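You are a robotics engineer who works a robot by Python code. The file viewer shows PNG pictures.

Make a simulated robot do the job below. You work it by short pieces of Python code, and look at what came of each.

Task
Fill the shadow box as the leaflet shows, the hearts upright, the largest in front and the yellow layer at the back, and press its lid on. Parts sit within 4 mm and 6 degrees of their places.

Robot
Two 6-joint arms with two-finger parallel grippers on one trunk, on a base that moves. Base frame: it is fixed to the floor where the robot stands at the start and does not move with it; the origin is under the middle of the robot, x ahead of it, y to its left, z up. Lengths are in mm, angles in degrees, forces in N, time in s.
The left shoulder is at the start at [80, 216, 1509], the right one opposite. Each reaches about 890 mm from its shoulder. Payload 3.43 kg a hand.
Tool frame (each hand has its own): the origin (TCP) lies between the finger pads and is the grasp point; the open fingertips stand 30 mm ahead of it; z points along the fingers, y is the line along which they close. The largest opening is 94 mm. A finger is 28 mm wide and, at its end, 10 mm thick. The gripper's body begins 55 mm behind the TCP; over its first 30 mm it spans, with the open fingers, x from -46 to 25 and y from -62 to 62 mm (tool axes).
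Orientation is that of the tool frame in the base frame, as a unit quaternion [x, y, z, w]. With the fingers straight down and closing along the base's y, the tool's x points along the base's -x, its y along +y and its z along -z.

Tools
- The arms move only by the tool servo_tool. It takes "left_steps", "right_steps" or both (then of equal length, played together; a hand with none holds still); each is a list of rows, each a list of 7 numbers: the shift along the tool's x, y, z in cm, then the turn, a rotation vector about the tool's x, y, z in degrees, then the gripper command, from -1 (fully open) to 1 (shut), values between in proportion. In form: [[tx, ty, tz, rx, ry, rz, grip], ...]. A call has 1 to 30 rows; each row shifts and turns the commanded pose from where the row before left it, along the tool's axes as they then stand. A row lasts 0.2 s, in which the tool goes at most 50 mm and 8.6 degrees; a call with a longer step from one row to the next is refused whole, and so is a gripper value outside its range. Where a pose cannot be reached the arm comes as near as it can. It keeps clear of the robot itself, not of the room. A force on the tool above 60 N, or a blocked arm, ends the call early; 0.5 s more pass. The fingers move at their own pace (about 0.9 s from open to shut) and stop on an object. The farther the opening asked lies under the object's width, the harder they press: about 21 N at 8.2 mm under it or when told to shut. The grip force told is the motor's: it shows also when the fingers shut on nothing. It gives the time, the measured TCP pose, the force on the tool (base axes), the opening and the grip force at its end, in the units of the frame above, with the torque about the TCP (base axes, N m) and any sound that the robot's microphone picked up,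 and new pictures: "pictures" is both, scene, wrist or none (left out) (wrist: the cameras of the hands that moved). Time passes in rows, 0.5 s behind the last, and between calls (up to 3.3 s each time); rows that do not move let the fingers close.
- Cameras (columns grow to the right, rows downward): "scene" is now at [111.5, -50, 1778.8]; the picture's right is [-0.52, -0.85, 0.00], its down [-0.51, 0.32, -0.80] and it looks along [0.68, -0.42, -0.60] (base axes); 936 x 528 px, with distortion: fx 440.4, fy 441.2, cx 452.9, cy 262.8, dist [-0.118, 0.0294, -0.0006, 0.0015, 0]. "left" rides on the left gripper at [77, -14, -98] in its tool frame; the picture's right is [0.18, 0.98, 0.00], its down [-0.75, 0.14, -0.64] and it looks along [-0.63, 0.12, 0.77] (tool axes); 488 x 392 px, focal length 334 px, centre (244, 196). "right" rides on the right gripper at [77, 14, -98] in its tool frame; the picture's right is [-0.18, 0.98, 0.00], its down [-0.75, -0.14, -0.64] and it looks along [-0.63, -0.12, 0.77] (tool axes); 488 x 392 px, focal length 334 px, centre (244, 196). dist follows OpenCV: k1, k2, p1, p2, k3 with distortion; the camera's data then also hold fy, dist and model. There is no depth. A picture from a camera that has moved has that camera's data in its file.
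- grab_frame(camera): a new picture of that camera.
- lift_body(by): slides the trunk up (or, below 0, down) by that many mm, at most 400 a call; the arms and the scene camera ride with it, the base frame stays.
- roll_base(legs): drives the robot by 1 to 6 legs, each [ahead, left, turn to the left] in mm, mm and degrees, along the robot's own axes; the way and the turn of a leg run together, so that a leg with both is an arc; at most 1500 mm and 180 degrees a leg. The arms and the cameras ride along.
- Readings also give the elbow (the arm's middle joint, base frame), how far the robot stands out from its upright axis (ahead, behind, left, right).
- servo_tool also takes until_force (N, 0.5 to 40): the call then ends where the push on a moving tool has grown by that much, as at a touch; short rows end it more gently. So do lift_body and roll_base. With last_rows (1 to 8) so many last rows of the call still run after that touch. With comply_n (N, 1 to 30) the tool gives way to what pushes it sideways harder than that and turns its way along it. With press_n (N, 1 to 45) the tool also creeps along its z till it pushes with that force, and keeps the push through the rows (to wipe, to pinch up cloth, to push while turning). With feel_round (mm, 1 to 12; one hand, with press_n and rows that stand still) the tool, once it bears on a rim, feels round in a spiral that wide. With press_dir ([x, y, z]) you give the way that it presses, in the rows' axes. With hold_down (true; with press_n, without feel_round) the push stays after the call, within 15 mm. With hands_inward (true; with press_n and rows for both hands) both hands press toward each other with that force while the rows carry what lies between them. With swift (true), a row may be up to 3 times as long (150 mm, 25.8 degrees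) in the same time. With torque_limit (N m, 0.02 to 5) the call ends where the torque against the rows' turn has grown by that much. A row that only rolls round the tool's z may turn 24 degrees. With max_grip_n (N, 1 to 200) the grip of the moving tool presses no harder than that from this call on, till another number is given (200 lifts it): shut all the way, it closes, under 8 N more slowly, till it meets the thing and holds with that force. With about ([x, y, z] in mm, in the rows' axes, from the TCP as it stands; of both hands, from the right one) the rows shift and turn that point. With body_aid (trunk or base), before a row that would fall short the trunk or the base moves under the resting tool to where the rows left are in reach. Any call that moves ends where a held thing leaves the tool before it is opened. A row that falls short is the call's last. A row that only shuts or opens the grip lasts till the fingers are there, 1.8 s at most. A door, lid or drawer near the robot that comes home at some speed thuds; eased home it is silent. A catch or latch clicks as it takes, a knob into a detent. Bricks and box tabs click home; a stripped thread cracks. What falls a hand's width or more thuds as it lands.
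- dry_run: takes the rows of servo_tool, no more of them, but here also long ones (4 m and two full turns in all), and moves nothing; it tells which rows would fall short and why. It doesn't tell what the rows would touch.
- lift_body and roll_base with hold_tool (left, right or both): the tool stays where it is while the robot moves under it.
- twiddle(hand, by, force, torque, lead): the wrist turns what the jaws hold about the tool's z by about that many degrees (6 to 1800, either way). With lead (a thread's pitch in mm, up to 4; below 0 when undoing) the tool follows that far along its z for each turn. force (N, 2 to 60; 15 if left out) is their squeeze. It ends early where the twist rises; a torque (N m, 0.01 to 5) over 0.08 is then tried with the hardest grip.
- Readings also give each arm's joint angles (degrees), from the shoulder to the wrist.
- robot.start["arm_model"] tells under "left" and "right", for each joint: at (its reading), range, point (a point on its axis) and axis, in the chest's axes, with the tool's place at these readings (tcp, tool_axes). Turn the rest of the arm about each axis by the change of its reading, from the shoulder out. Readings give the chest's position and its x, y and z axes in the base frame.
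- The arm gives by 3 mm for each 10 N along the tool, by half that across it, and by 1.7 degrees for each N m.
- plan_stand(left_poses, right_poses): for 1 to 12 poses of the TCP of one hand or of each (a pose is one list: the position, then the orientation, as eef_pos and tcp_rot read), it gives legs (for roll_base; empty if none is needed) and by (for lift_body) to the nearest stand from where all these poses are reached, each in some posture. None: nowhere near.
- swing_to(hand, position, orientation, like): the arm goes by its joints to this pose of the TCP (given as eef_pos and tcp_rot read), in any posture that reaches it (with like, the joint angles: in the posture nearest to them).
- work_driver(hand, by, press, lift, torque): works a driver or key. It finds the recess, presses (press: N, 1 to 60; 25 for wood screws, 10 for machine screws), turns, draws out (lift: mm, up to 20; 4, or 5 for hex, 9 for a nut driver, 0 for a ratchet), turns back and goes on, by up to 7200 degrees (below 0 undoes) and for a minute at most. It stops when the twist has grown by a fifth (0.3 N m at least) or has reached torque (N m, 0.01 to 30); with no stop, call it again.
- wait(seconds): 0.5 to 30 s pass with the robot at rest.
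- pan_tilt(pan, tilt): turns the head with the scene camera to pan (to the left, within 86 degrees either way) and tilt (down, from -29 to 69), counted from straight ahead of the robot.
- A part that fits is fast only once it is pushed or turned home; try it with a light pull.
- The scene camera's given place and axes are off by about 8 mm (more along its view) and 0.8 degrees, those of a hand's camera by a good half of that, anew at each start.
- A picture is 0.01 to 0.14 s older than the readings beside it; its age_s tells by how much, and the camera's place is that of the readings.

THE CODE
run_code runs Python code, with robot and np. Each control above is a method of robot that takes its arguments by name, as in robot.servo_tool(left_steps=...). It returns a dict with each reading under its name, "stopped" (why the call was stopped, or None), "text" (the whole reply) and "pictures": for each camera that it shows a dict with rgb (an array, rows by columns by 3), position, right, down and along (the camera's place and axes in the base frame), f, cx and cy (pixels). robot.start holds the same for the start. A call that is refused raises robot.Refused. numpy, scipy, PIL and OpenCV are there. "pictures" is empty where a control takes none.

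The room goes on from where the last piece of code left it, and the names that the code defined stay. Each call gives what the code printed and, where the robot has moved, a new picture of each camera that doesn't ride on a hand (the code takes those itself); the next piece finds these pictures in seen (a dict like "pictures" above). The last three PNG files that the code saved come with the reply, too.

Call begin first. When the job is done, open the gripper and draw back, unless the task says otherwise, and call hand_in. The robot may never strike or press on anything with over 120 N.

Request:
begin()

```text
The code runs in /workdir/runs/start0.
time: 0.0
left_eef_pos: [532.7, 4.3, 1093.0]
left_tcp_rot: [-0.001, 1.0, 0.0, 0.0]
left_force: [0.2, 0.3, 0.7]
left_moment: [0.01, 0.01, -0.02]
left_gripper_width: 94.0
left_gripper_force: 0.1
left_joint angles: [-25.1, 26.4, 0.0, 88.0, 0.0, -114.4, 25.1]
left_elbow: [254.4, 132.3, 1199.3]
right_eef_pos: [343.2, -398.6, 1000.6]
right_tcp_rot: [-0.001, 1.0, 0.0, 0.0]
right_force: [-0.8, 0.1, -0.6]
right_moment: [0.03, 0.01, 0.08]
right_gripper_width: 94.0
right_gripper_force: 0.0
right_joint angles: [34.9, -4.9, 0.0, 112.5, -0.1, -107.5, -35.0]
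right_elbow: [83.4, -218.0, 1145.5]
trunk travel left (down, up): [-840.0, 0.0]
robot x, y, heading: [-1.2, 1.9, 0.2]
stands out: [584.0, 407.0, 370.0, 461.0]
chest position: [0.0, -0.9, 1508.3]
chest axes: [[1.0, 0.0, -0.0002], [0.0, 1.0, 0.0001], [0.0002, -0.0001, 1.0]]
head pan, tilt: [-31.5, 37.1]
at 0 s; pictures: scene
```

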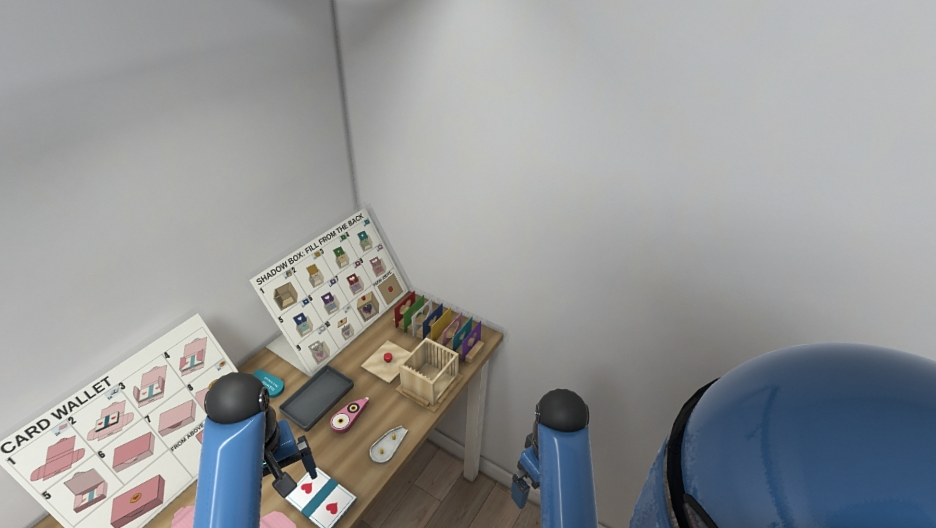

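```python
import numpy as np, cv2
from PIL import Image
print(robot.start.keys())
for k,v in robot.start.items():
    if k not in('pictures','text'): print(k,v)
p=robot.start['pictures']['scene']
print({k:(v if k!='rgb' else v.shape) for k,v in p.items()})
for c in ['left','right']:
    r=robot.grab_frame(camera=c)
    print(r['text'])
    q=r['pictures'][c]
    print({k:(v if k!='rgb' else v.shape) for k,v in q.items()})
    Image.fromarray(q['rgb']).resize((976,784),Image.LANCZOS).save(c+'.png')
Image.fromarray(p['rgb'][190:440,230:530]).resize((1200,1000),Image.LANCZOS).save('z.png')
```

```text
dict_keys(['stopped', 'text', 'time', 'left_eef_pos', 'left_tcp_rot', 'left_force', 'left_moment', 'left_gripper_width', 'left_gripper_force', 'left_joint angles', 'left_elbow', 'right_eef_pos', 'right_tcp_rot', 'right_force', 'right_moment', 'right_gripper_width', 'right_gripper_force', 'right_joint angles', 'right_elbow', 'trunk travel left (down, up)', 'robot x, y, heading', 'stands out', 'chest position', 'chest axes', 'head pan, tilt', 'pictures', 'arm_model'])
stopped None
time 0.0
left_eef_pos [532.7, 4.3, 1093.0]
left_tcp_rot [-0.001, 1.0, 0.0, 0.0]
left_force [0.2, 0.3, 0.7]
left_moment [0.01, 0.01, -0.02]
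left_gripper_width 94.0
left_gripper_force 0.1
left_joint angles [-25.1, 26.4, 0.0, 88.0, 0.0, -114.4, 25.1]
left_elbow [254.4, 132.3, 1199.3]
right_eef_pos [343.2, -398.6, 1000.6]
right_tcp_rot [-0.001, 1.0, 0.0, 0.0]
right_force [-0.8, 0.1, -0.6]
right_moment [0.03, 0.01, 0.08]
right_gripper_width 94.0
right_gripper_force 0.0
right_joint angles [34.9, -4.9, 0.0, 112.5, -0.1, -107.5, -35.0]
right_elbow [83.4, -218.0, 1145.5]
trunk travel left (down, up) [-840.0, 0.0]
robot x, y, heading [-1.2, 1.9, 0.2]
stands out [584.0, 407.0, 370.0, 461.0]
chest position [0.0, -0.9, 1508.3]
chest axes [[1.0, 0.0, -0.0002], [0.0, 1.0, 0.0001], [0.0002, -0.0001, 1.0]]
head pan, tilt [-31.5, 37.1]
arm_model {'left': {'at': [-25.11, 26.4, 0.0, 88.03, 0.0, -114.42, 25.11], 'range': [[-107.0, 107.0], [-66.0, 124.0], [0.0, 0.0], [2.0, 147.0], [-164.0, 164.0], [-115.0, 115.0], [-172.0, 172.0]], 'point': [[79.7, 215.8, 102.1], [79.7, 215.7, 0.2], [123.5, 195.2, -97.2], [255.7, 133.3, -307.9], [353.3, 87.5, -299.6], [531.3, 4.1, -210.3], [531.4, 4.1, -280.3]], 'axis': [[-0.0002, 0.0001, 1.0], [-0.4244, -0.9055, 0.0], [0.0, 0.0, 0.0], [-0.4244, -0.9055, 0.0], [-0.8243, 0.3864, -0.4137], [-0.4244, -0.9055, -0.0001], [-0.0003, 0.0001, 1.0]], 'slides': [False, False, False, False, False, False, False], 'tcp': [531.4, 4.1, -415.3], 'tool_axes': [[-1.0, 0.0, -0.0003], [0.0, 1.0, -0.0001], [0.0003, -0.0001, -1.0]]}, 'right': {'at': [34.92, -4.93, 0.0, 112.55, -0.08, -107.53, -35.02], 'range': [[-107.0, 107.0], [-66.0, 124.0], [0.0, 0.0], [2.0, 147.0], [-164.0, 164.0], [-115.0, 115.0], [-172.0, 172.0]], 'point': [[79.7, -215.5, 102.1], [79.7, -215.5, 0.2], [72.1, -210.2, -108.1], [84.5, -218.8, -364.0], [173.1, -280.7, -368.5], [341.8, -398.5, -303.1], [341.9, -398.6, -373.1]], 'axis': [[0.0002, -0.0001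, -1.0], [-0.5724, -0.82, 0.0], [0.0, 0.0, 0.0], [-0.5724, -0.82, 0.0], [0.7814, -0.5455, 0.3029], [-0.5727, -0.8197, 0.0012], [0.0008, -0.002, -1.0]], 'slides': [False, False, False, False, False, False, False], 'tcp': [342.0, -398.9, -508.1], 'tool_axes': [[-1.0, -0.0015, -0.0008], [-0.0015, 1.0, -0.002], [0.0008, -0.002, -1.0]]}}
{'position': array([ 111.5,  -50. , 1778.8]), 'right': array([-0.5232, -0.8522,  0.    ]), 'down': array([-0.5146,  0.3159, -0.7972]), 'along': array([ 0.6793, -0.4171, -0.6038]), 'f': 440.4, 'cx': 452.9, 'cy': 262.8, 'fy': 441.2, 'dist': array([-0.118 ,  0.0294, -0.0006,  0.0015,  0.    ]), 'model': 'radial', 'age_s': 0.03, 'rgb': (528, 936, 3)}
taken
{'position': array([ 454.2,   -9.8, 1190.8]), 'right': array([-1.856e-01,  9.826e-01, -5.000e-04]), 'down': array([0.7538, 0.1427, 0.6414]), 'along': array([ 0.6303,  0.1186, -0.7672]), 'f': 334.4, 'cx': 244.0, 'cy': 196.0, 'age_s': 0.015, 'rgb': (392, 488, 3)}
taken
{'position': array([ 265.3, -385.2, 1098.3]), 'right': array([ 0.1807,  0.9836, -0.0026]), 'down': array([ 0.7535, -0.1367,  0.6432]), 'along': array([ 0.6322, -0.1181, -0.7657]), 'f': 334.4, 'cx': 244.0, 'cy': 196.0, 'age_s': 0.045, 'rgb': (392, 488, 3)}
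at 0 s; pictures: left.png, right.png, z.png
```

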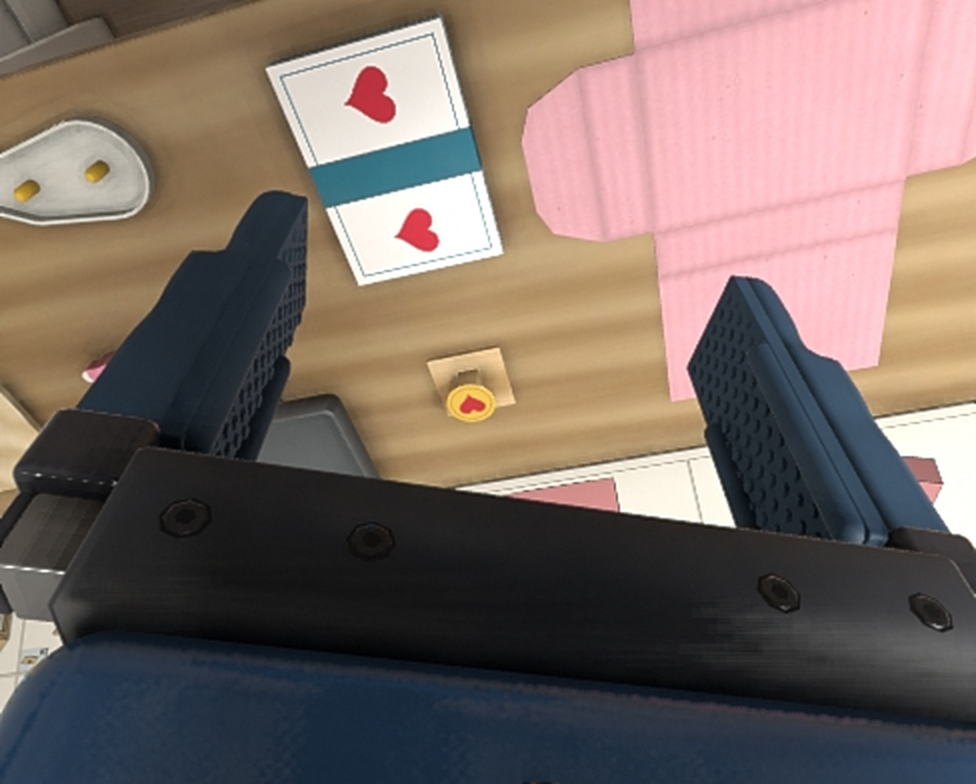

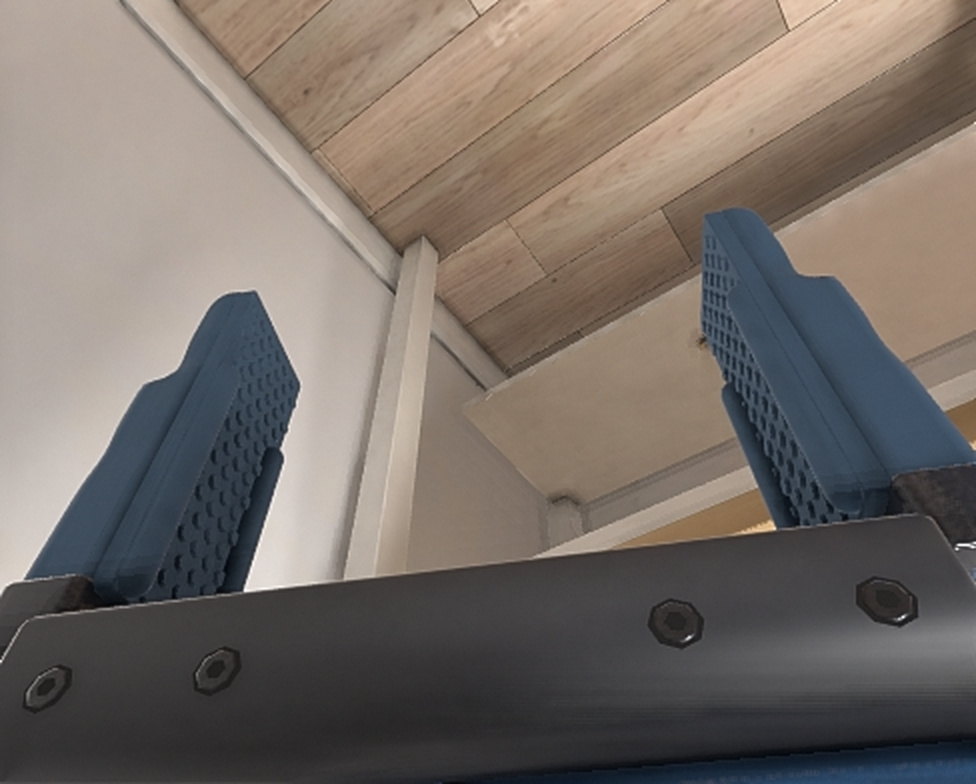

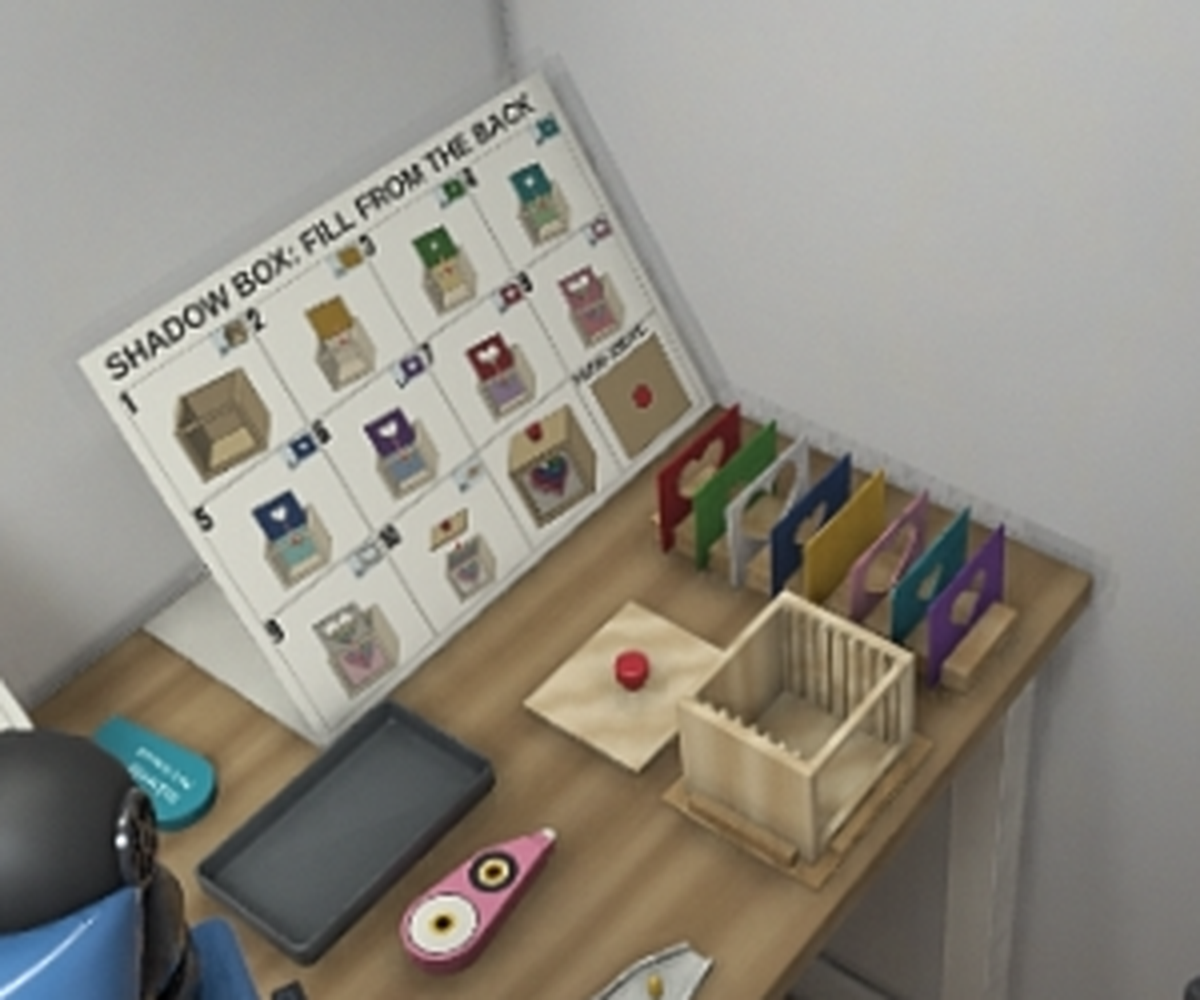

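```python
import time
from scipy.spatial.transform import Rotation as Rot
def ray(p,u,v):
    f=p['f']; fy=p.get('fy',f)
    if 'dist' in p:
        K=np.array([[f,0,p['cx']],[0,fy,p['cy']],[0,0,1.]])
        x,y=cv2.undistortPointsIter(np.array([[[u,v]]],float),K,np.array(p['dist'],float),None,None,(cv2.TERM_CRITERIA_COUNT|cv2.TERM_CRITERIA_EPS,50,1e-9))[0,0]
    else:
        x=(u-p['cx'])/f; y=(v-p['cy'])/fy
    d=np.array(p['right'])*x+np.array(p['down'])*y+np.array(p['along'])
    return np.array(p['position'],float), d/np.linalg.norm(d)
def proj(p,P):
    P=np.atleast_2d(np.array(P,float))-p['position']
    c=np.stack([P@p['right'],P@p['down'],P@p['along']],1)
    x=c[:,0]/c[:,2]; y=c[:,1]/c[:,2]
    if 'dist' in p:
        k1,k2,p1,p2,k3=p['dist']; r2=x*x+y*y; s=1+k1*r2+k2*r2**2+k3*r2**3
        x,y=x*s+2*p1*x*y+p2*(r2+2*x*x), y*s+p1*(r2+2*y*y)+2*p2*x*y
    return np.stack([x*p['f']+p['cx'],y*p.get('fy',p['f'])+p['cy']],1)
def atz(p,u,v,z):
    o,d=ray(p,u,v); return o+d*(z-o[2])/d[2]
def tri(obs):
    A=np.zeros((3,3));b=np.zeros(3)
    rs=[ray(*o) for o in obs]
    for o,d in rs:
        M=np.eye(3)-np.outer(d,d);A+=M;b+=M@o
    P=np.linalg.solve(A,b)
    return P,[round(float(np.linalg.norm(np.cross(P-o,d))),1) for o,d in rs]
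def zoom(p,x0,y0,x1,y1,s,name,grid=0,rot=False):
    im=p['rgb'] if isinstance(p,dict) else p
    a=np.array(Image.fromarray(im[y0:y1,x0:x1]).resize(((x1-x0)*s,(y1-y0)*s),Image.BICUBIC))
    if grid:
        for x in range((x0//grid+1)*grid,x1,grid):
            X=int((x-x0+.5)*s); cv2.line(a,(X,0),(X,8),(255,0,0),1); cv2.putText(a,str(x),(X-12,20),0,.4,(255,0,0),1)
        for y in range((y0//grid+1)*grid,y1,grid):
            Y=int((y-y0+.5)*s); cv2.line(a,(0,Y),(8,Y),(255,0,0),1); cv2.putText(a,str(y),(10,Y+4),0,.4,(255,0,0),1)
    if rot: a=a[::-1,::-1]
    Image.fromarray(np.ascontiguousarray(a)).save(name)
np.set_printoptions(precision=2,suppress=True)
S0=robot.start['pictures']['scene']
L0=robot.grab_frame(camera='left')['pictures']['left']
print(tri([(S0,333,509),(L0,186,47)]))
print(tri([(S0,305,488),(L0,209,115)]))
print(tri([(S0,393,436),(L0,13,95)]))
zoom(S0,330,280,520,430,6,'z.png',10)
```

```text
(array([542.65, -40.79, 904.83]), [0.4, 0.4])
(array([ 521.23,  -13.06, 1060.03]), [0.9, 0.9])
(array([ 644.29, -219.11,  862.29]), [7.5, 7.5])
at 0 s; pictures: z.png
```

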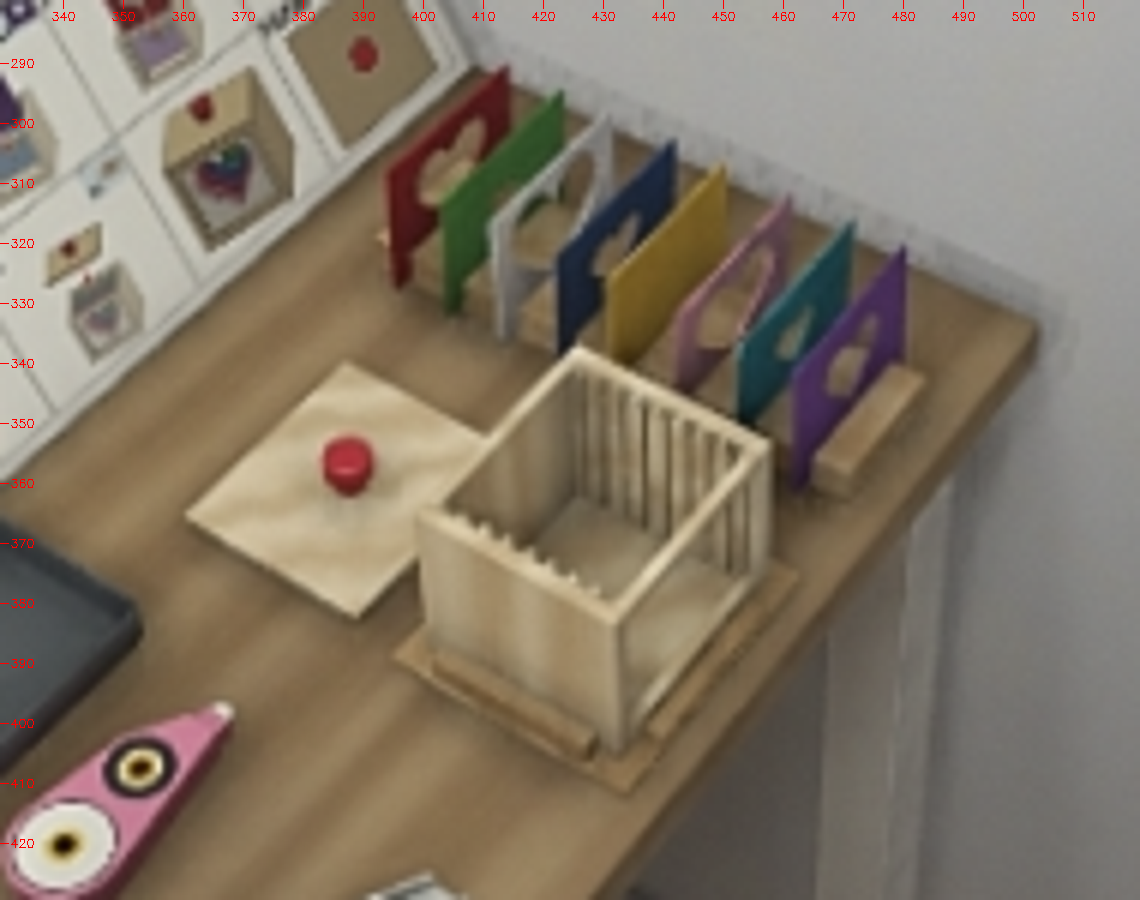

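```python
for z in (860,890):
    print(z)
    for n,(u,v) in dict(corner=(502,334),edge=(430,428),edge2=(352,522),lidA=(361,365),lidB=(387.5,340),lidC=(389,382),baseFL=(434,411),baseFR=(462,375),baseBL=(395,389),purpleL=(463,361),redL=(396,327),leafR=(408,290),leafL=(310,375)).items():
        print(n,atz(S0,u,v,z))
print('floor wall', atz(S0,520,482,0), atz(S0,440,441,0), atz(S0,470,481,0))
```

```text
860
corner [ 784.98 -628.16  860.  ]
edge [ 628.72 -304.48  860.  ]
edge2 [520.64 -63.88 860.  ]
lidA [ 888.99 -239.14  860.  ]
lidB [ 934.76 -338.78  860.  ]
lidC [ 799.6  -279.69  860.  ]
baseFL [ 664.39 -335.68  860.  ]
baseFR [ 721.46 -452.2   860.  ]
baseBL [ 771.86 -283.34  860.  ]
purpleL [ 759.79 -479.77  860.  ]
redL [ 968.56 -381.83  860.  ]
leafR [1097.71 -486.85  860.  ]
leafL [ 926.18 -109.13  860.  ]
890
corner [ 762.99 -609.28  890.  ]
edge [ 611.83 -296.17  890.  ]
edge2 [507.28 -63.43 890.  ]
lidA [ 863.6  -232.96  890.  ]
lidB [ 907.88 -329.35  890.  ]
lidC [ 777.14 -272.19  890.  ]
baseFL [ 646.34 -326.35  890.  ]
baseFR [ 701.54 -439.06  890.  ]
baseBL [ 750.3  -275.73  890.  ]
purpleL [ 738.62 -465.74  890.  ]
redL [ 940.57 -371.    890.  ]
leafR [1065.51 -472.59  890.  ]
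leafL [ 899.58 -107.2   890.  ]
floor wall [ 696.39 -732.51    0.  ] [1032.86 -548.3     0.  ] [ 809.41 -560.42    0.  ]
at 0 s; pictures: none, as the robot has not moved
```

```python
ims=[]
for pan,tilt in [(0,69),(-70,60),(50,45)]:
    r=robot.pan_tilt(pan=pan,tilt=tilt)
    ims.append(r['pictures']['scene'])
for i,p in enumerate(ims): Image.fromarray(p['rgb']).save(f'v{i}.png')
r=robot.pan_tilt(pan=-10,tilt=50)
```

```text
at 7 s; pictures: scene, v0.png, v1.png, v2.png
```

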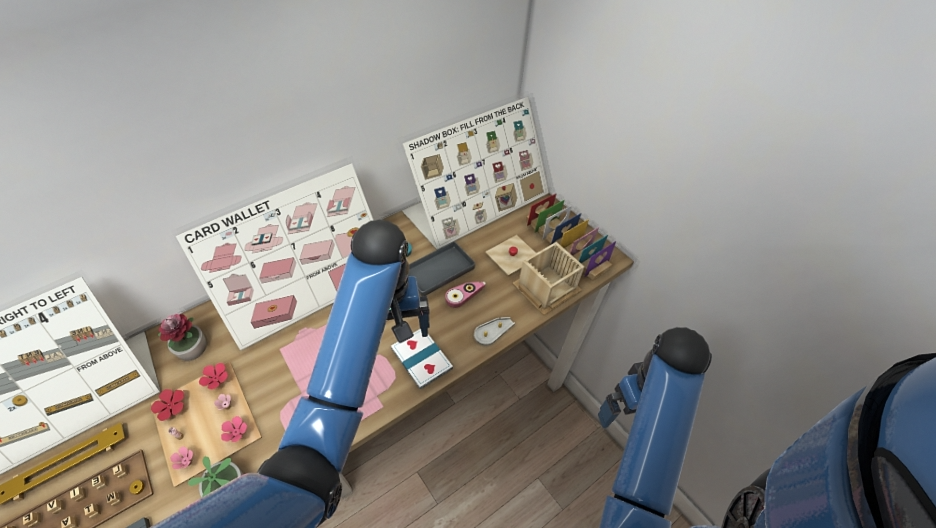

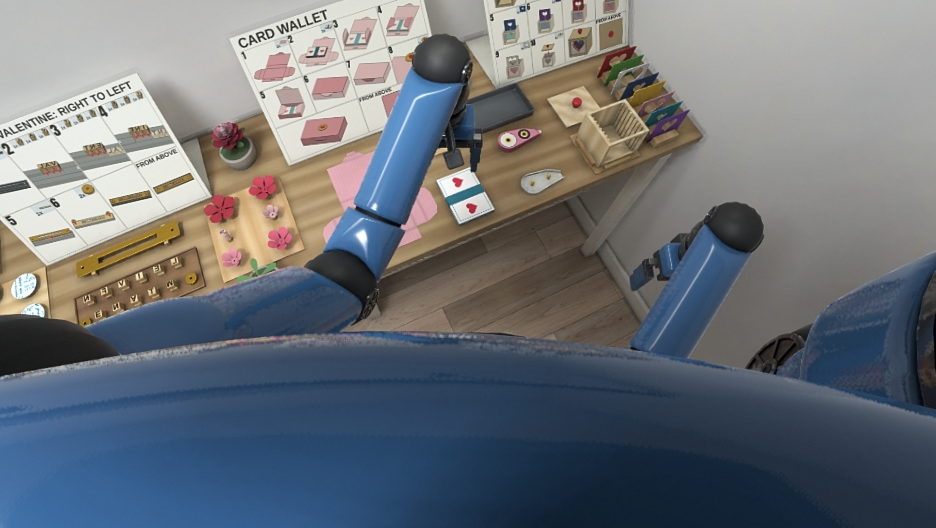

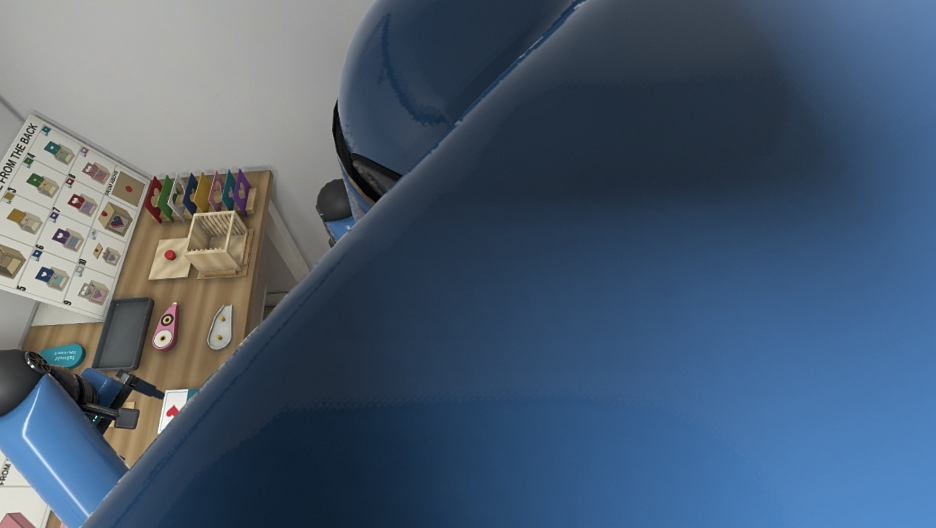

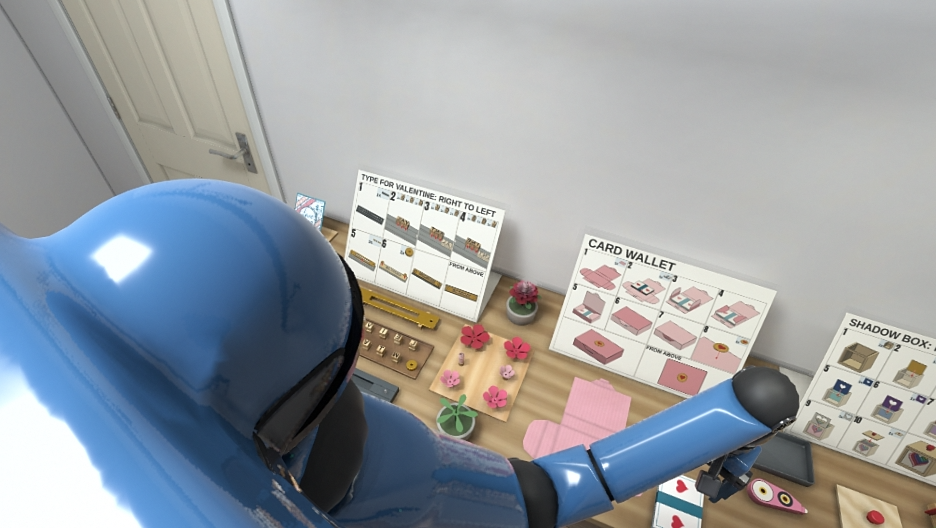

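```python
from scipy.optimize import least_squares
AM=robot.start['arm_model']
ST=dict(robot.start)
def upd(r):
    for k,v in r.items():
        if k not in('pictures',): ST[k]=v
    return r
def fk_chest(h,q,allp=False):
    m=AM[h]; R=np.eye(3); t=np.zeros(3); pts=[]
    for i in range(7):
        a=np.array(m['axis'][i]); p=np.array(m['point'][i])
        pts.append(R@p+t)
        if np.linalg.norm(a)<.5: continue
        Ri=Rot.from_rotvec(a/np.linalg.norm(a)*np.radians(q[i]-m['at'][i])).as_matrix()
        t=R@(p-Ri@p)+t; R=R@Ri
    P=R@np.array(m['tcp'])+t; Rt=R@np.array(m['tool_axes']).T
    return (P,Rt,pts) if allp else (P,Rt)
def chest():
    return np.array(ST['chest position']),np.array(ST['chest axes']).T
def ik(h,P,R,q0=None,ch=None):
    c,C=ch if ch is not None else chest()
    Pc=C.T@(np.array(P)-c); Rc=C.T@R
    q0=np.array(ST[h+'_joint angles'] if q0 is None else q0,float)
    idx=[0,1,3,4,5,6]
    def f(x):
        q=np.zeros(7);q[idx]=x
        p,r=fk_chest(h,q)
        return np.r_[p-Pc,300*Rot.from_matrix(r@Rc.T).as_rotvec()]
    s=least_squares(f,q0[idx])
    q=np.zeros(7);q[idx]=s.x
    rg=np.array(AM[h]['range']); marg=min(min(q[i]-rg[i,0],rg[i,1]-q[i]) for i in idx)
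    return q,float(np.linalg.norm(s.fun)),float(marg)
def pose(h): return np.array(ST[h+'_eef_pos'],float),Rot.from_quat(ST[h+'_tcp_rot']).as_matrix()
def Rz(a): return Rot.from_euler('z',a,degrees=True).as_matrix()
def Rx(a): return Rot.from_euler('x',a,degrees=True).as_matrix()
def Ry(a): return Rot.from_euler('y',a,degrees=True).as_matrix()
DOWN=np.diag([-1.,1,-1])
for d in (300,350,400,450,500,550,600,650):
    out=[]
    for z in (950,1000,1040,1070,1100,1130):
        q,e,m=ik('right',[80+d,-216,z],DOWN)
        out.append(f'{q[3]:.0f}/{q[5]:.0f}'+('!' if e>1 or m<0 else ''))
    print(d,out)
```

```text
300 ['107/-98', '116/-108', '121/-115!', '125/-121!', '129/-127!', '132/-133!']
350 ['99/-98', '107/-107', '113/-114', '117/-120!', '120/-125!', '123/-131!']
400 ['90/-97', '98/-106', '104/-113', '107/-118!', '111/-123!', '114/-128!']
450 ['79/-94', '88/-103', '93/-110', '97/-115', '100/-120!', '103/-125!']
500 ['65/-90', '75/-99', '81/-106', '85/-111', '88/-115!', '91/-120!']
550 ['47/-82', '59/-93', '66/-100', '71/-105', '74/-110', '78/-114']
600 ['12/-65!', '33/-81', '46/-91', '52/-96', '57/-102', '61/-106']
650 ['12/-63!', '12/-68!', '12/-73!', '12/-76!', '22/-85', '33/-93']
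at 7 s; pictures: none, as the robot has not moved
```

```python
GR={'left':-1.0,'right':-1.0}
def mkrows(P0,R0,P1,R1,g,step=30.,astep=7.,n=None):
    P1=np.array(P1,float)
    rv=Rot.from_matrix(R0.T@R1).as_rotvec()
    if n is None: n=max(1,int(np.ceil(np.linalg.norm(P1-P0)/step-1e-9)),int(np.ceil(np.degrees(np.linalg.norm(rv))/astep-1e-9)))
    rows=[];R=R0
    for i in range(n):
        d=R.T@(P1-P0)/n
        rows.append([*(d/10),*np.degrees(rv/n),g])
        R=R@Rot.from_rotvec(rv/n).as_matrix()
    return [[float(x) for x in r] for r in rows]
def show(h):
    P,R=pose(h)
    print(h,'P',P,'zdir',np.round(R[:,2],3),'yaw',round(float(np.degrees(np.arctan2(-R[0,1],R[1,1]))),2),'F',ST[h+'_force'],'w',ST[h+'_gripper_width'],'gf',ST[h+'_gripper_force'],'q',ST[h+'_joint angles'])
def move(h,P=None,R=None,g=None,step=30.,astep=7.,quiet=False,**kw):
    P0,R0=pose(h)
    if P is None:P=P0
    if R is None:R=R0
    if g is not None: GR[h]=g
    rows=mkrows(P0,R0,P,R,GR[h],step,astep)
    for i in range(0,len(rows),30):
        r=upd(robot.servo_tool(**{h+'_steps':rows[i:i+30]},**kw))
        if r['stopped']: print('STOPPED',r['stopped']); break
    if not quiet: show(h)
    return r
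def cam(c):
    return robot.grab_frame(camera=c)['pictures'][c]
def save(p,name,s=2,rot=False):
    a=p['rgb']
    if rot:a=a[::-1,::-1]
    Image.fromarray(np.ascontiguousarray(a)).resize((a.shape[1]*s,a.shape[0]*s),Image.BICUBIC).save(name)
r=move('right',R=Rz(-80)@DOWN)
print(r['text'])
save(cam('right'),'a.png',rot=True)
r=move('right',R=Rz(-140)@DOWN)
save(cam('right'),'b.png',rot=True)
```

```text
right P [ 343.6 -398.4 1000.2] zdir [ 0. -0. -1.] yaw -80.34 F [0.3, 0.5, 0.1] w 94.0 gf 0.0 q [34.8, -5.0, 0.0, 112.5, -0.2, -107.4, 45.5]
time: 10.0
left_eef_pos: [532.9, 4.2, 1092.7]
left_tcp_rot: [-0.001, 1.0, 0.0, 0.0]
left_force: [0.7, 0.8, -0.7]
left_moment: [0.0, -0.02, 0.02]
left_gripper_width: 94.0
left_gripper_force: 0.0
left_joint angles: [-25.1, 26.4, 0.0, 87.9, 0.0, -114.4, 25.1]
left_elbow: [255.8, 136.1, 1200.6]
right_eef_pos: [343.6, -398.4, 1000.2]
right_tcp_rot: [0.645, 0.764, -0.001, 0.002]
right_force: [0.3, 0.5, 0.1]
right_moment: [-0.04, -0.02, -0.02]
right_gripper_width: 94.0
right_gripper_force: 0.0
right_joint angles: [34.8, -5.0, 0.0, 112.5, -0.2, -107.4, 45.5]
right_elbow: [83.4, -218.0, 1145.5]
right joints allow a turn about the tool's z of: [120.0, -210.0]
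trunk travel left (down, up): [-840.0, 0.0]
robot x, y, heading: [-1.2, 1.9, 0.2]
stands out: [584.0, 407.0, 370.0, 451.0]
chest position: [0.0, -0.9, 1508.3]
chest axes: [[1.0, 0.0, -0.0002], [0.0, 1.0, 0.0001], [0.0002, -0.0001, 1.0]]
head pan, tilt: [-9.9, 50.0]
right P [ 342.6 -398.1  999.6] zdir [-0.01 -0.   -1.  ] yaw -139.87 F [0.9, -0.2, -0.5] w 94.0 gf 0.0 q [34.7, -4.7, 0.0, 112.3, -0.2, -107.9, 105.1]
at 12 s; pictures: scene, a.png, b.png
```

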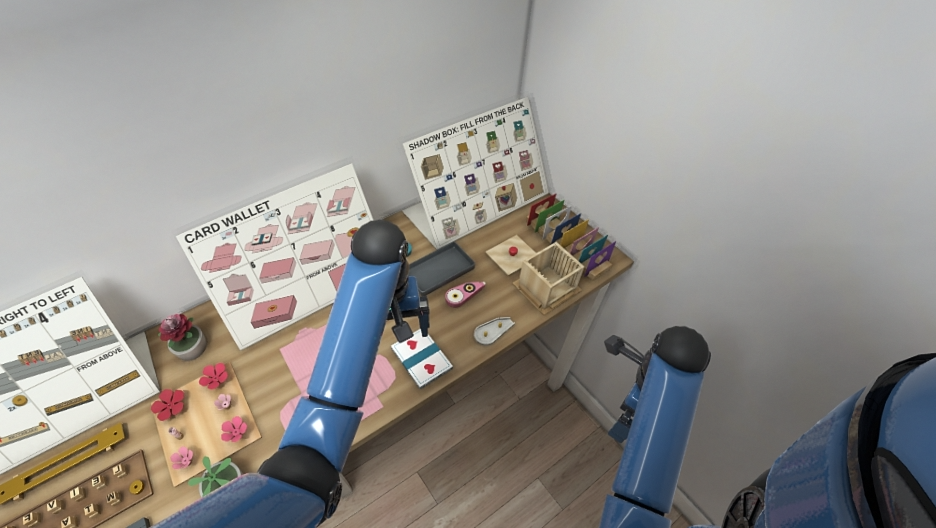

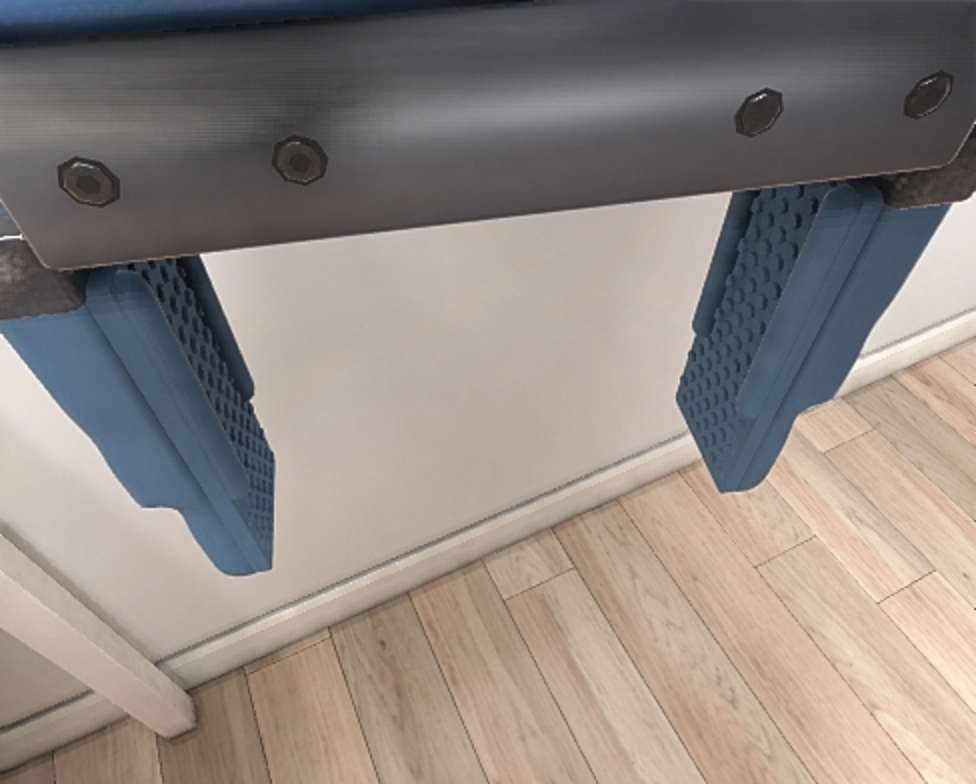

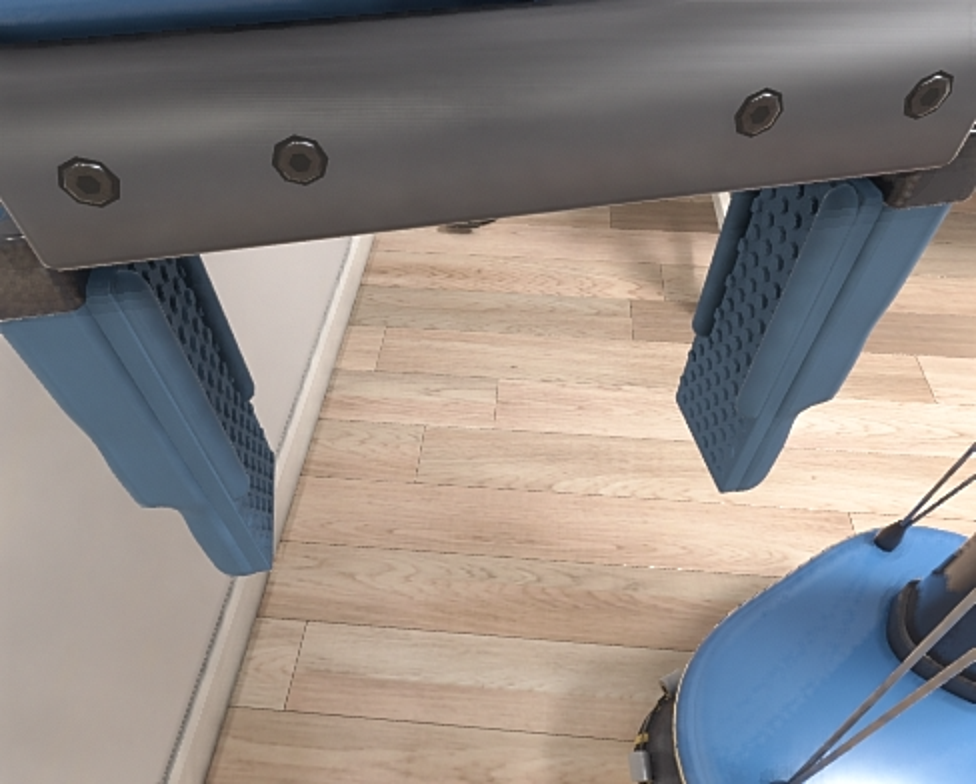

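```python
move('left',[580,150,1092],DOWN)
move('right',[450,-300,1040],DOWN)
move('right',[590,-216,1092],DOWN)
r=upd(robot.roll_base(legs=[[0,0,25],[0,-380,0]]))
print(r['text'])
r=upd(robot.pan_tilt(pan=-20,tilt=52))
```

```text
left P [ 577.6  149.1 1091.3] zdir [ 0.  0. -1.] yaw 0.11 F [-0.1, -0.5, 0.0] w 94.0 gf 0.0 q [-7.5, 26.9, 0.0, 87.0, 0.1, -113.9, 7.5]
right P [ 449.4 -301.5 1040. ] zdir [ 0.  0. -1.] yaw -0.11 F [-0.3, 0.9, 0.2] w 94.0 gf 0.1 q [13.2, 5.8, 0.0, 107.8, 0.2, -113.5, -13.0]
right P [ 589.3 -217.2 1092.1] zdir [-0. -0. -1.] yaw 0.11 F [0.1, -0.4, -0.7] w 94.0 gf 0.1 q [0.1, 28.1, 0.0, 84.9, 0.0, -113.2, -0.2]
time: 23.6
left_eef_pos: [619.5, 37.1, 1091.3]
left_tcp_rot: [-0.218, 0.976, 0.001, 0.0]
left_force: [-0.1, -0.1, 0.5]
left_moment: [-0.01, -0.01, -0.02]
left_gripper_width: 94.0
left_gripper_force: 0.0
left_joint angles: [-7.5, 26.9, 0.0, 87.0, -0.1, -113.9, 7.5]
left_elbow: [324.7, -53.0, 1198.9]
right_eef_pos: [787.1, -290.0, 1090.2]
right_tcp_rot: [-0.218, 0.976, 0.0, -0.001]
right_force: [0.9, -0.6, -0.2]
right_moment: [0.01, 0.05, -0.02]
right_gripper_width: 94.0
right_gripper_force: 0.1
right_joint angles: [0.1, 28.2, 0.0, 84.8, -0.2, -113.1, -0.3]
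right_elbow: [511.4, -416.4, 1208.9]
trunk travel left (down, up): [-840.0, 0.0]
robot x, y, heading: [163.4, -341.0, 24.8]
stands out: [637.0, 378.0, 377.0, 367.0]
chest position: [160.2, -344.5, 1507.8]
chest axes: [[0.9057, 0.4239, -0.0003], [-0.4239, 0.9057, 0.0031], [0.0016, -0.0027, 1.0]]
head pan, tilt: [-9.9, 50.0]
at 25 s; pictures: scene
```

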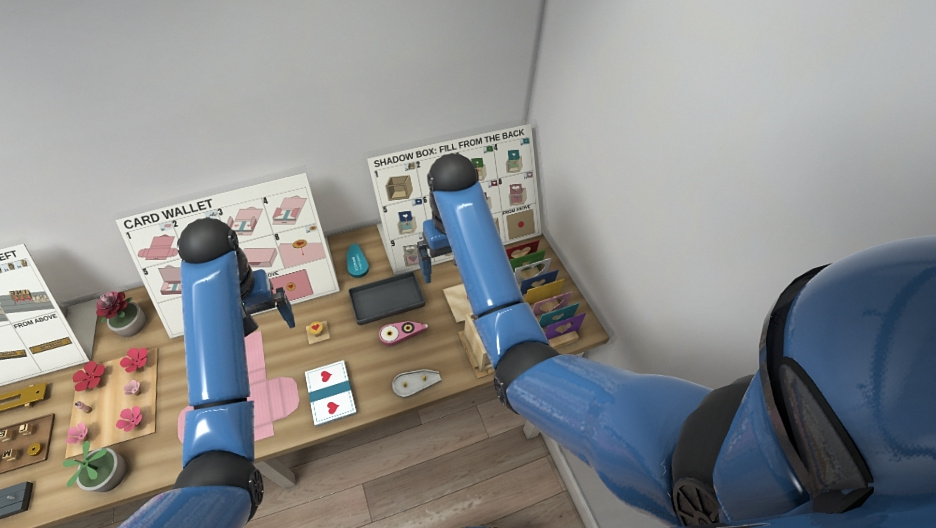

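```python
TH=25.0
def T(u,w,z): return Rz(TH)@np.array([u,w,z],float)
def Ti(P): return Rz(-TH)@np.array(P,float)
def RT(yaw=0,pitch=0,roll=0):
    # yaw about vertical (table frame); pitch>0 tips the fingers toward the tool's -x (away from the camera)
    return Rz(TH+yaw)@Ry(-pitch)@Rx(roll)@DOWN
PICS={}
PICS['a']=cam('right'); save(PICS['a'],'a.png',rot=True)
move('right',T(600,-600,1130),RT(0,20))
PICS['b']=cam('right'); save(PICS['b'],'b.png',3,rot=True)
```

```text
right P [ 796.9 -291.1 1131.3] zdir [ 0.31  0.14 -0.94] yaw 25.21 F [0.8, 0.6, -0.4] w 94.0 gf 0.0 q [1.4, 20.7, 0.0, 102.3, 0.4, -103.2, -1.3]
at 26 s; pictures: scene, a.png, b.png
```

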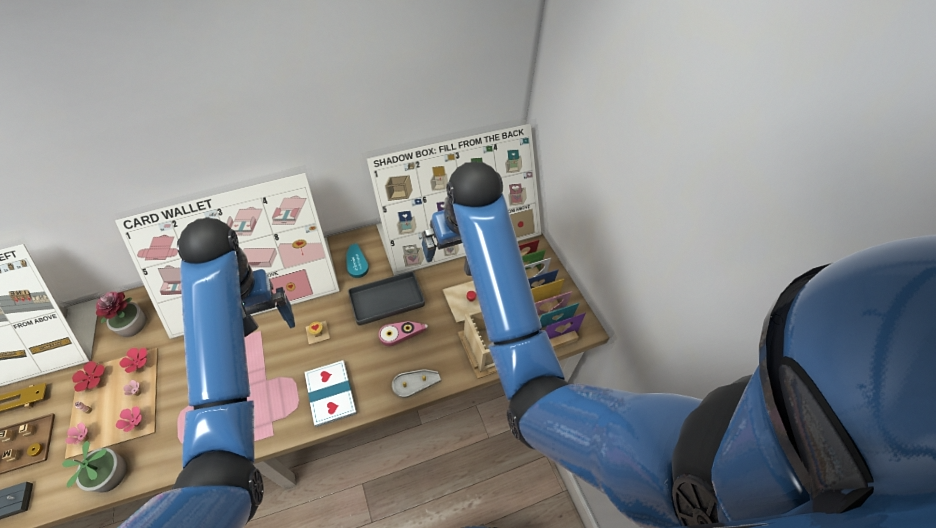

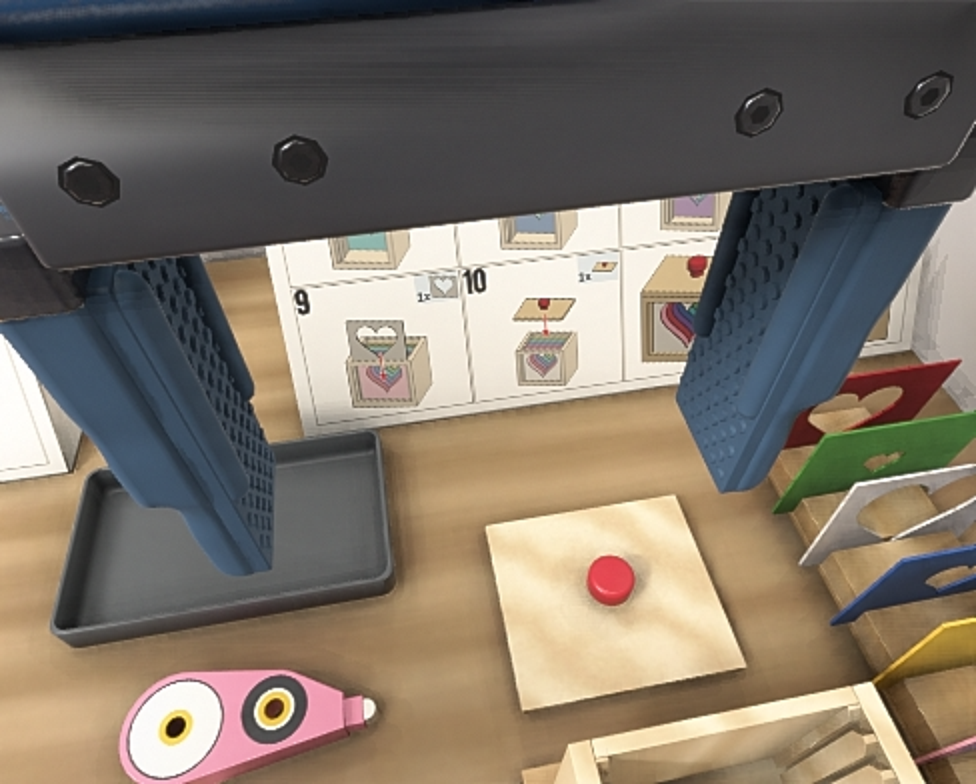

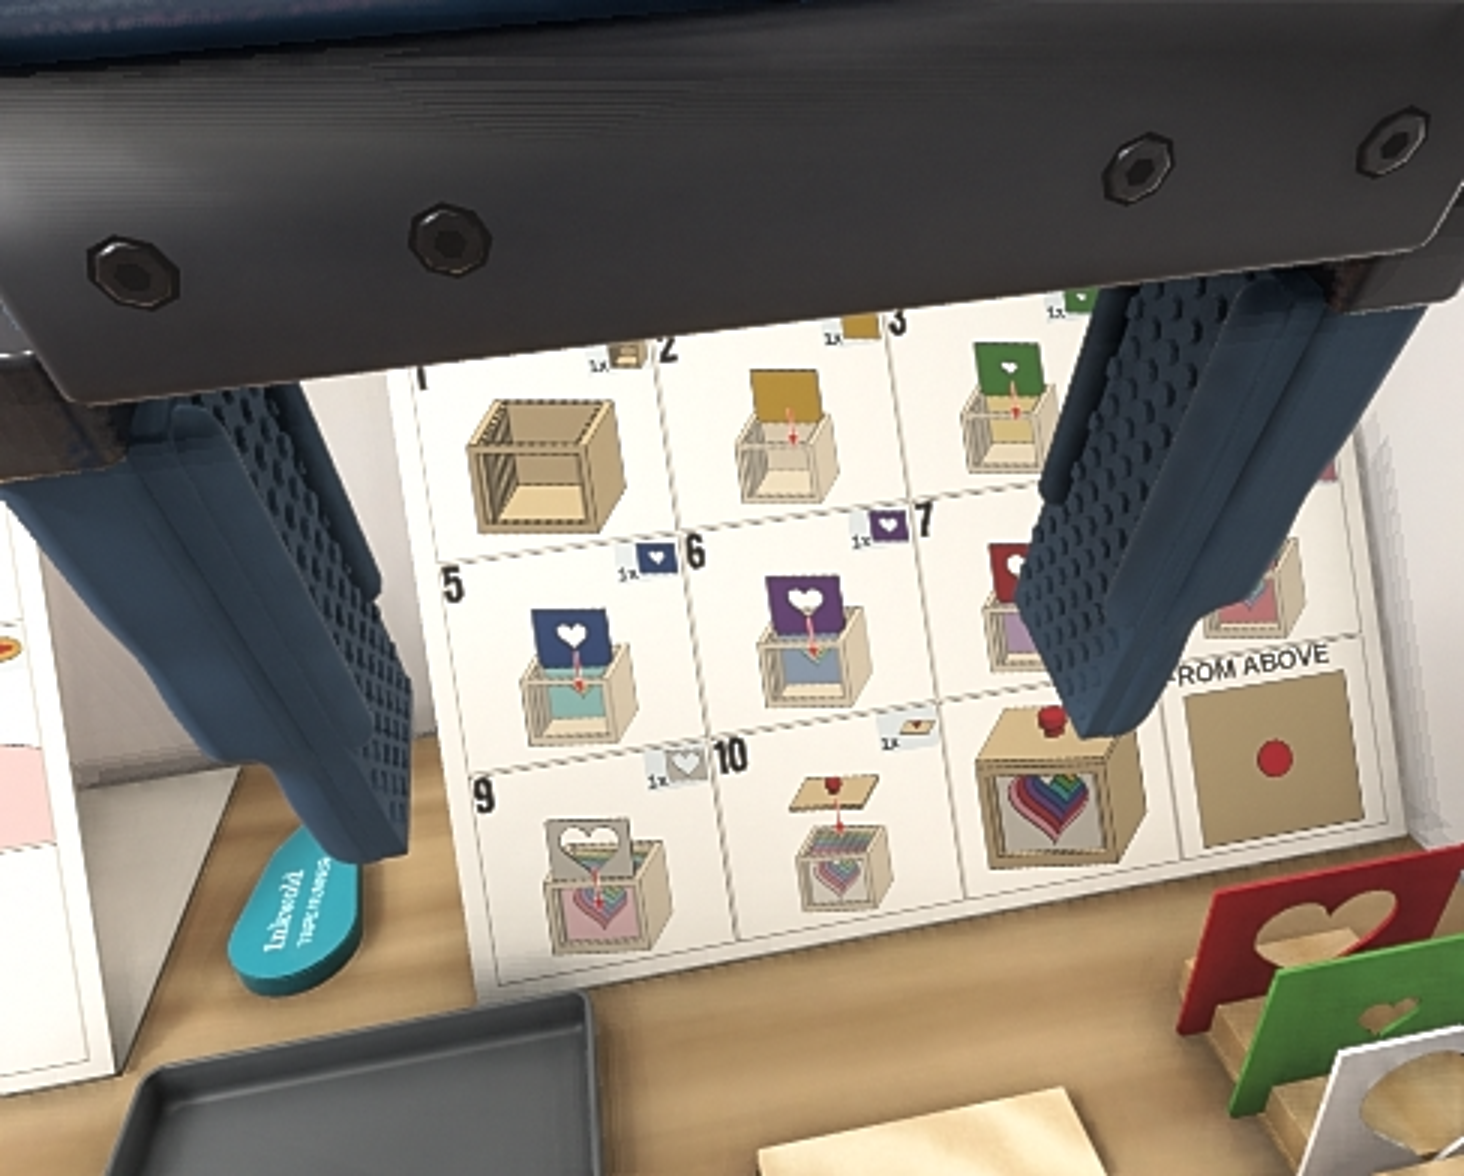

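```python
move('right',T(600,-680,1135),RT(0,22))
PICS['c']=cam('right'); save(PICS['c'],'a.png',2,rot=True)
move('right',T(520,-730,1075),RT(0,0))
PICS['d']=cam('right'); save(PICS['d'],'b.png',3,rot=True)
move('right',T(440,-640,1040),RT(0,0))
PICS['e']=cam('right'); save(PICS['e'],'c.png',3,rot=True)
```

```text
right P [ 830.4 -362.7 1133.7] zdir [ 0.34  0.16 -0.93] yaw 24.97 F [-0.8, -0.3, 0.3] w 94.0 gf 0.0 q [11.5, 21.0, 0.0, 101.9, 4.3, -101.2, -9.7]
right P [ 780.9 -442.7 1074.7] zdir [ 0.  0. -1.] yaw 24.82 F [0.1, -0.6, -0.1] w 94.0 gf 0.1 q [17.9, 19.8, 0.0, 95.0, 0.3, -114.6, -17.6]
right P [ 668.  -393.8 1039.4] zdir [ 0. -0. -1.] yaw 24.96 F [0.9, -0.4, 0.5] w 94.0 gf 0.0 q [7.6, 3.2, 0.0, 110.8, -0.2, -113.9, -7.6]
at 30 s; pictures: scene, a.png, b.png, c.png
```

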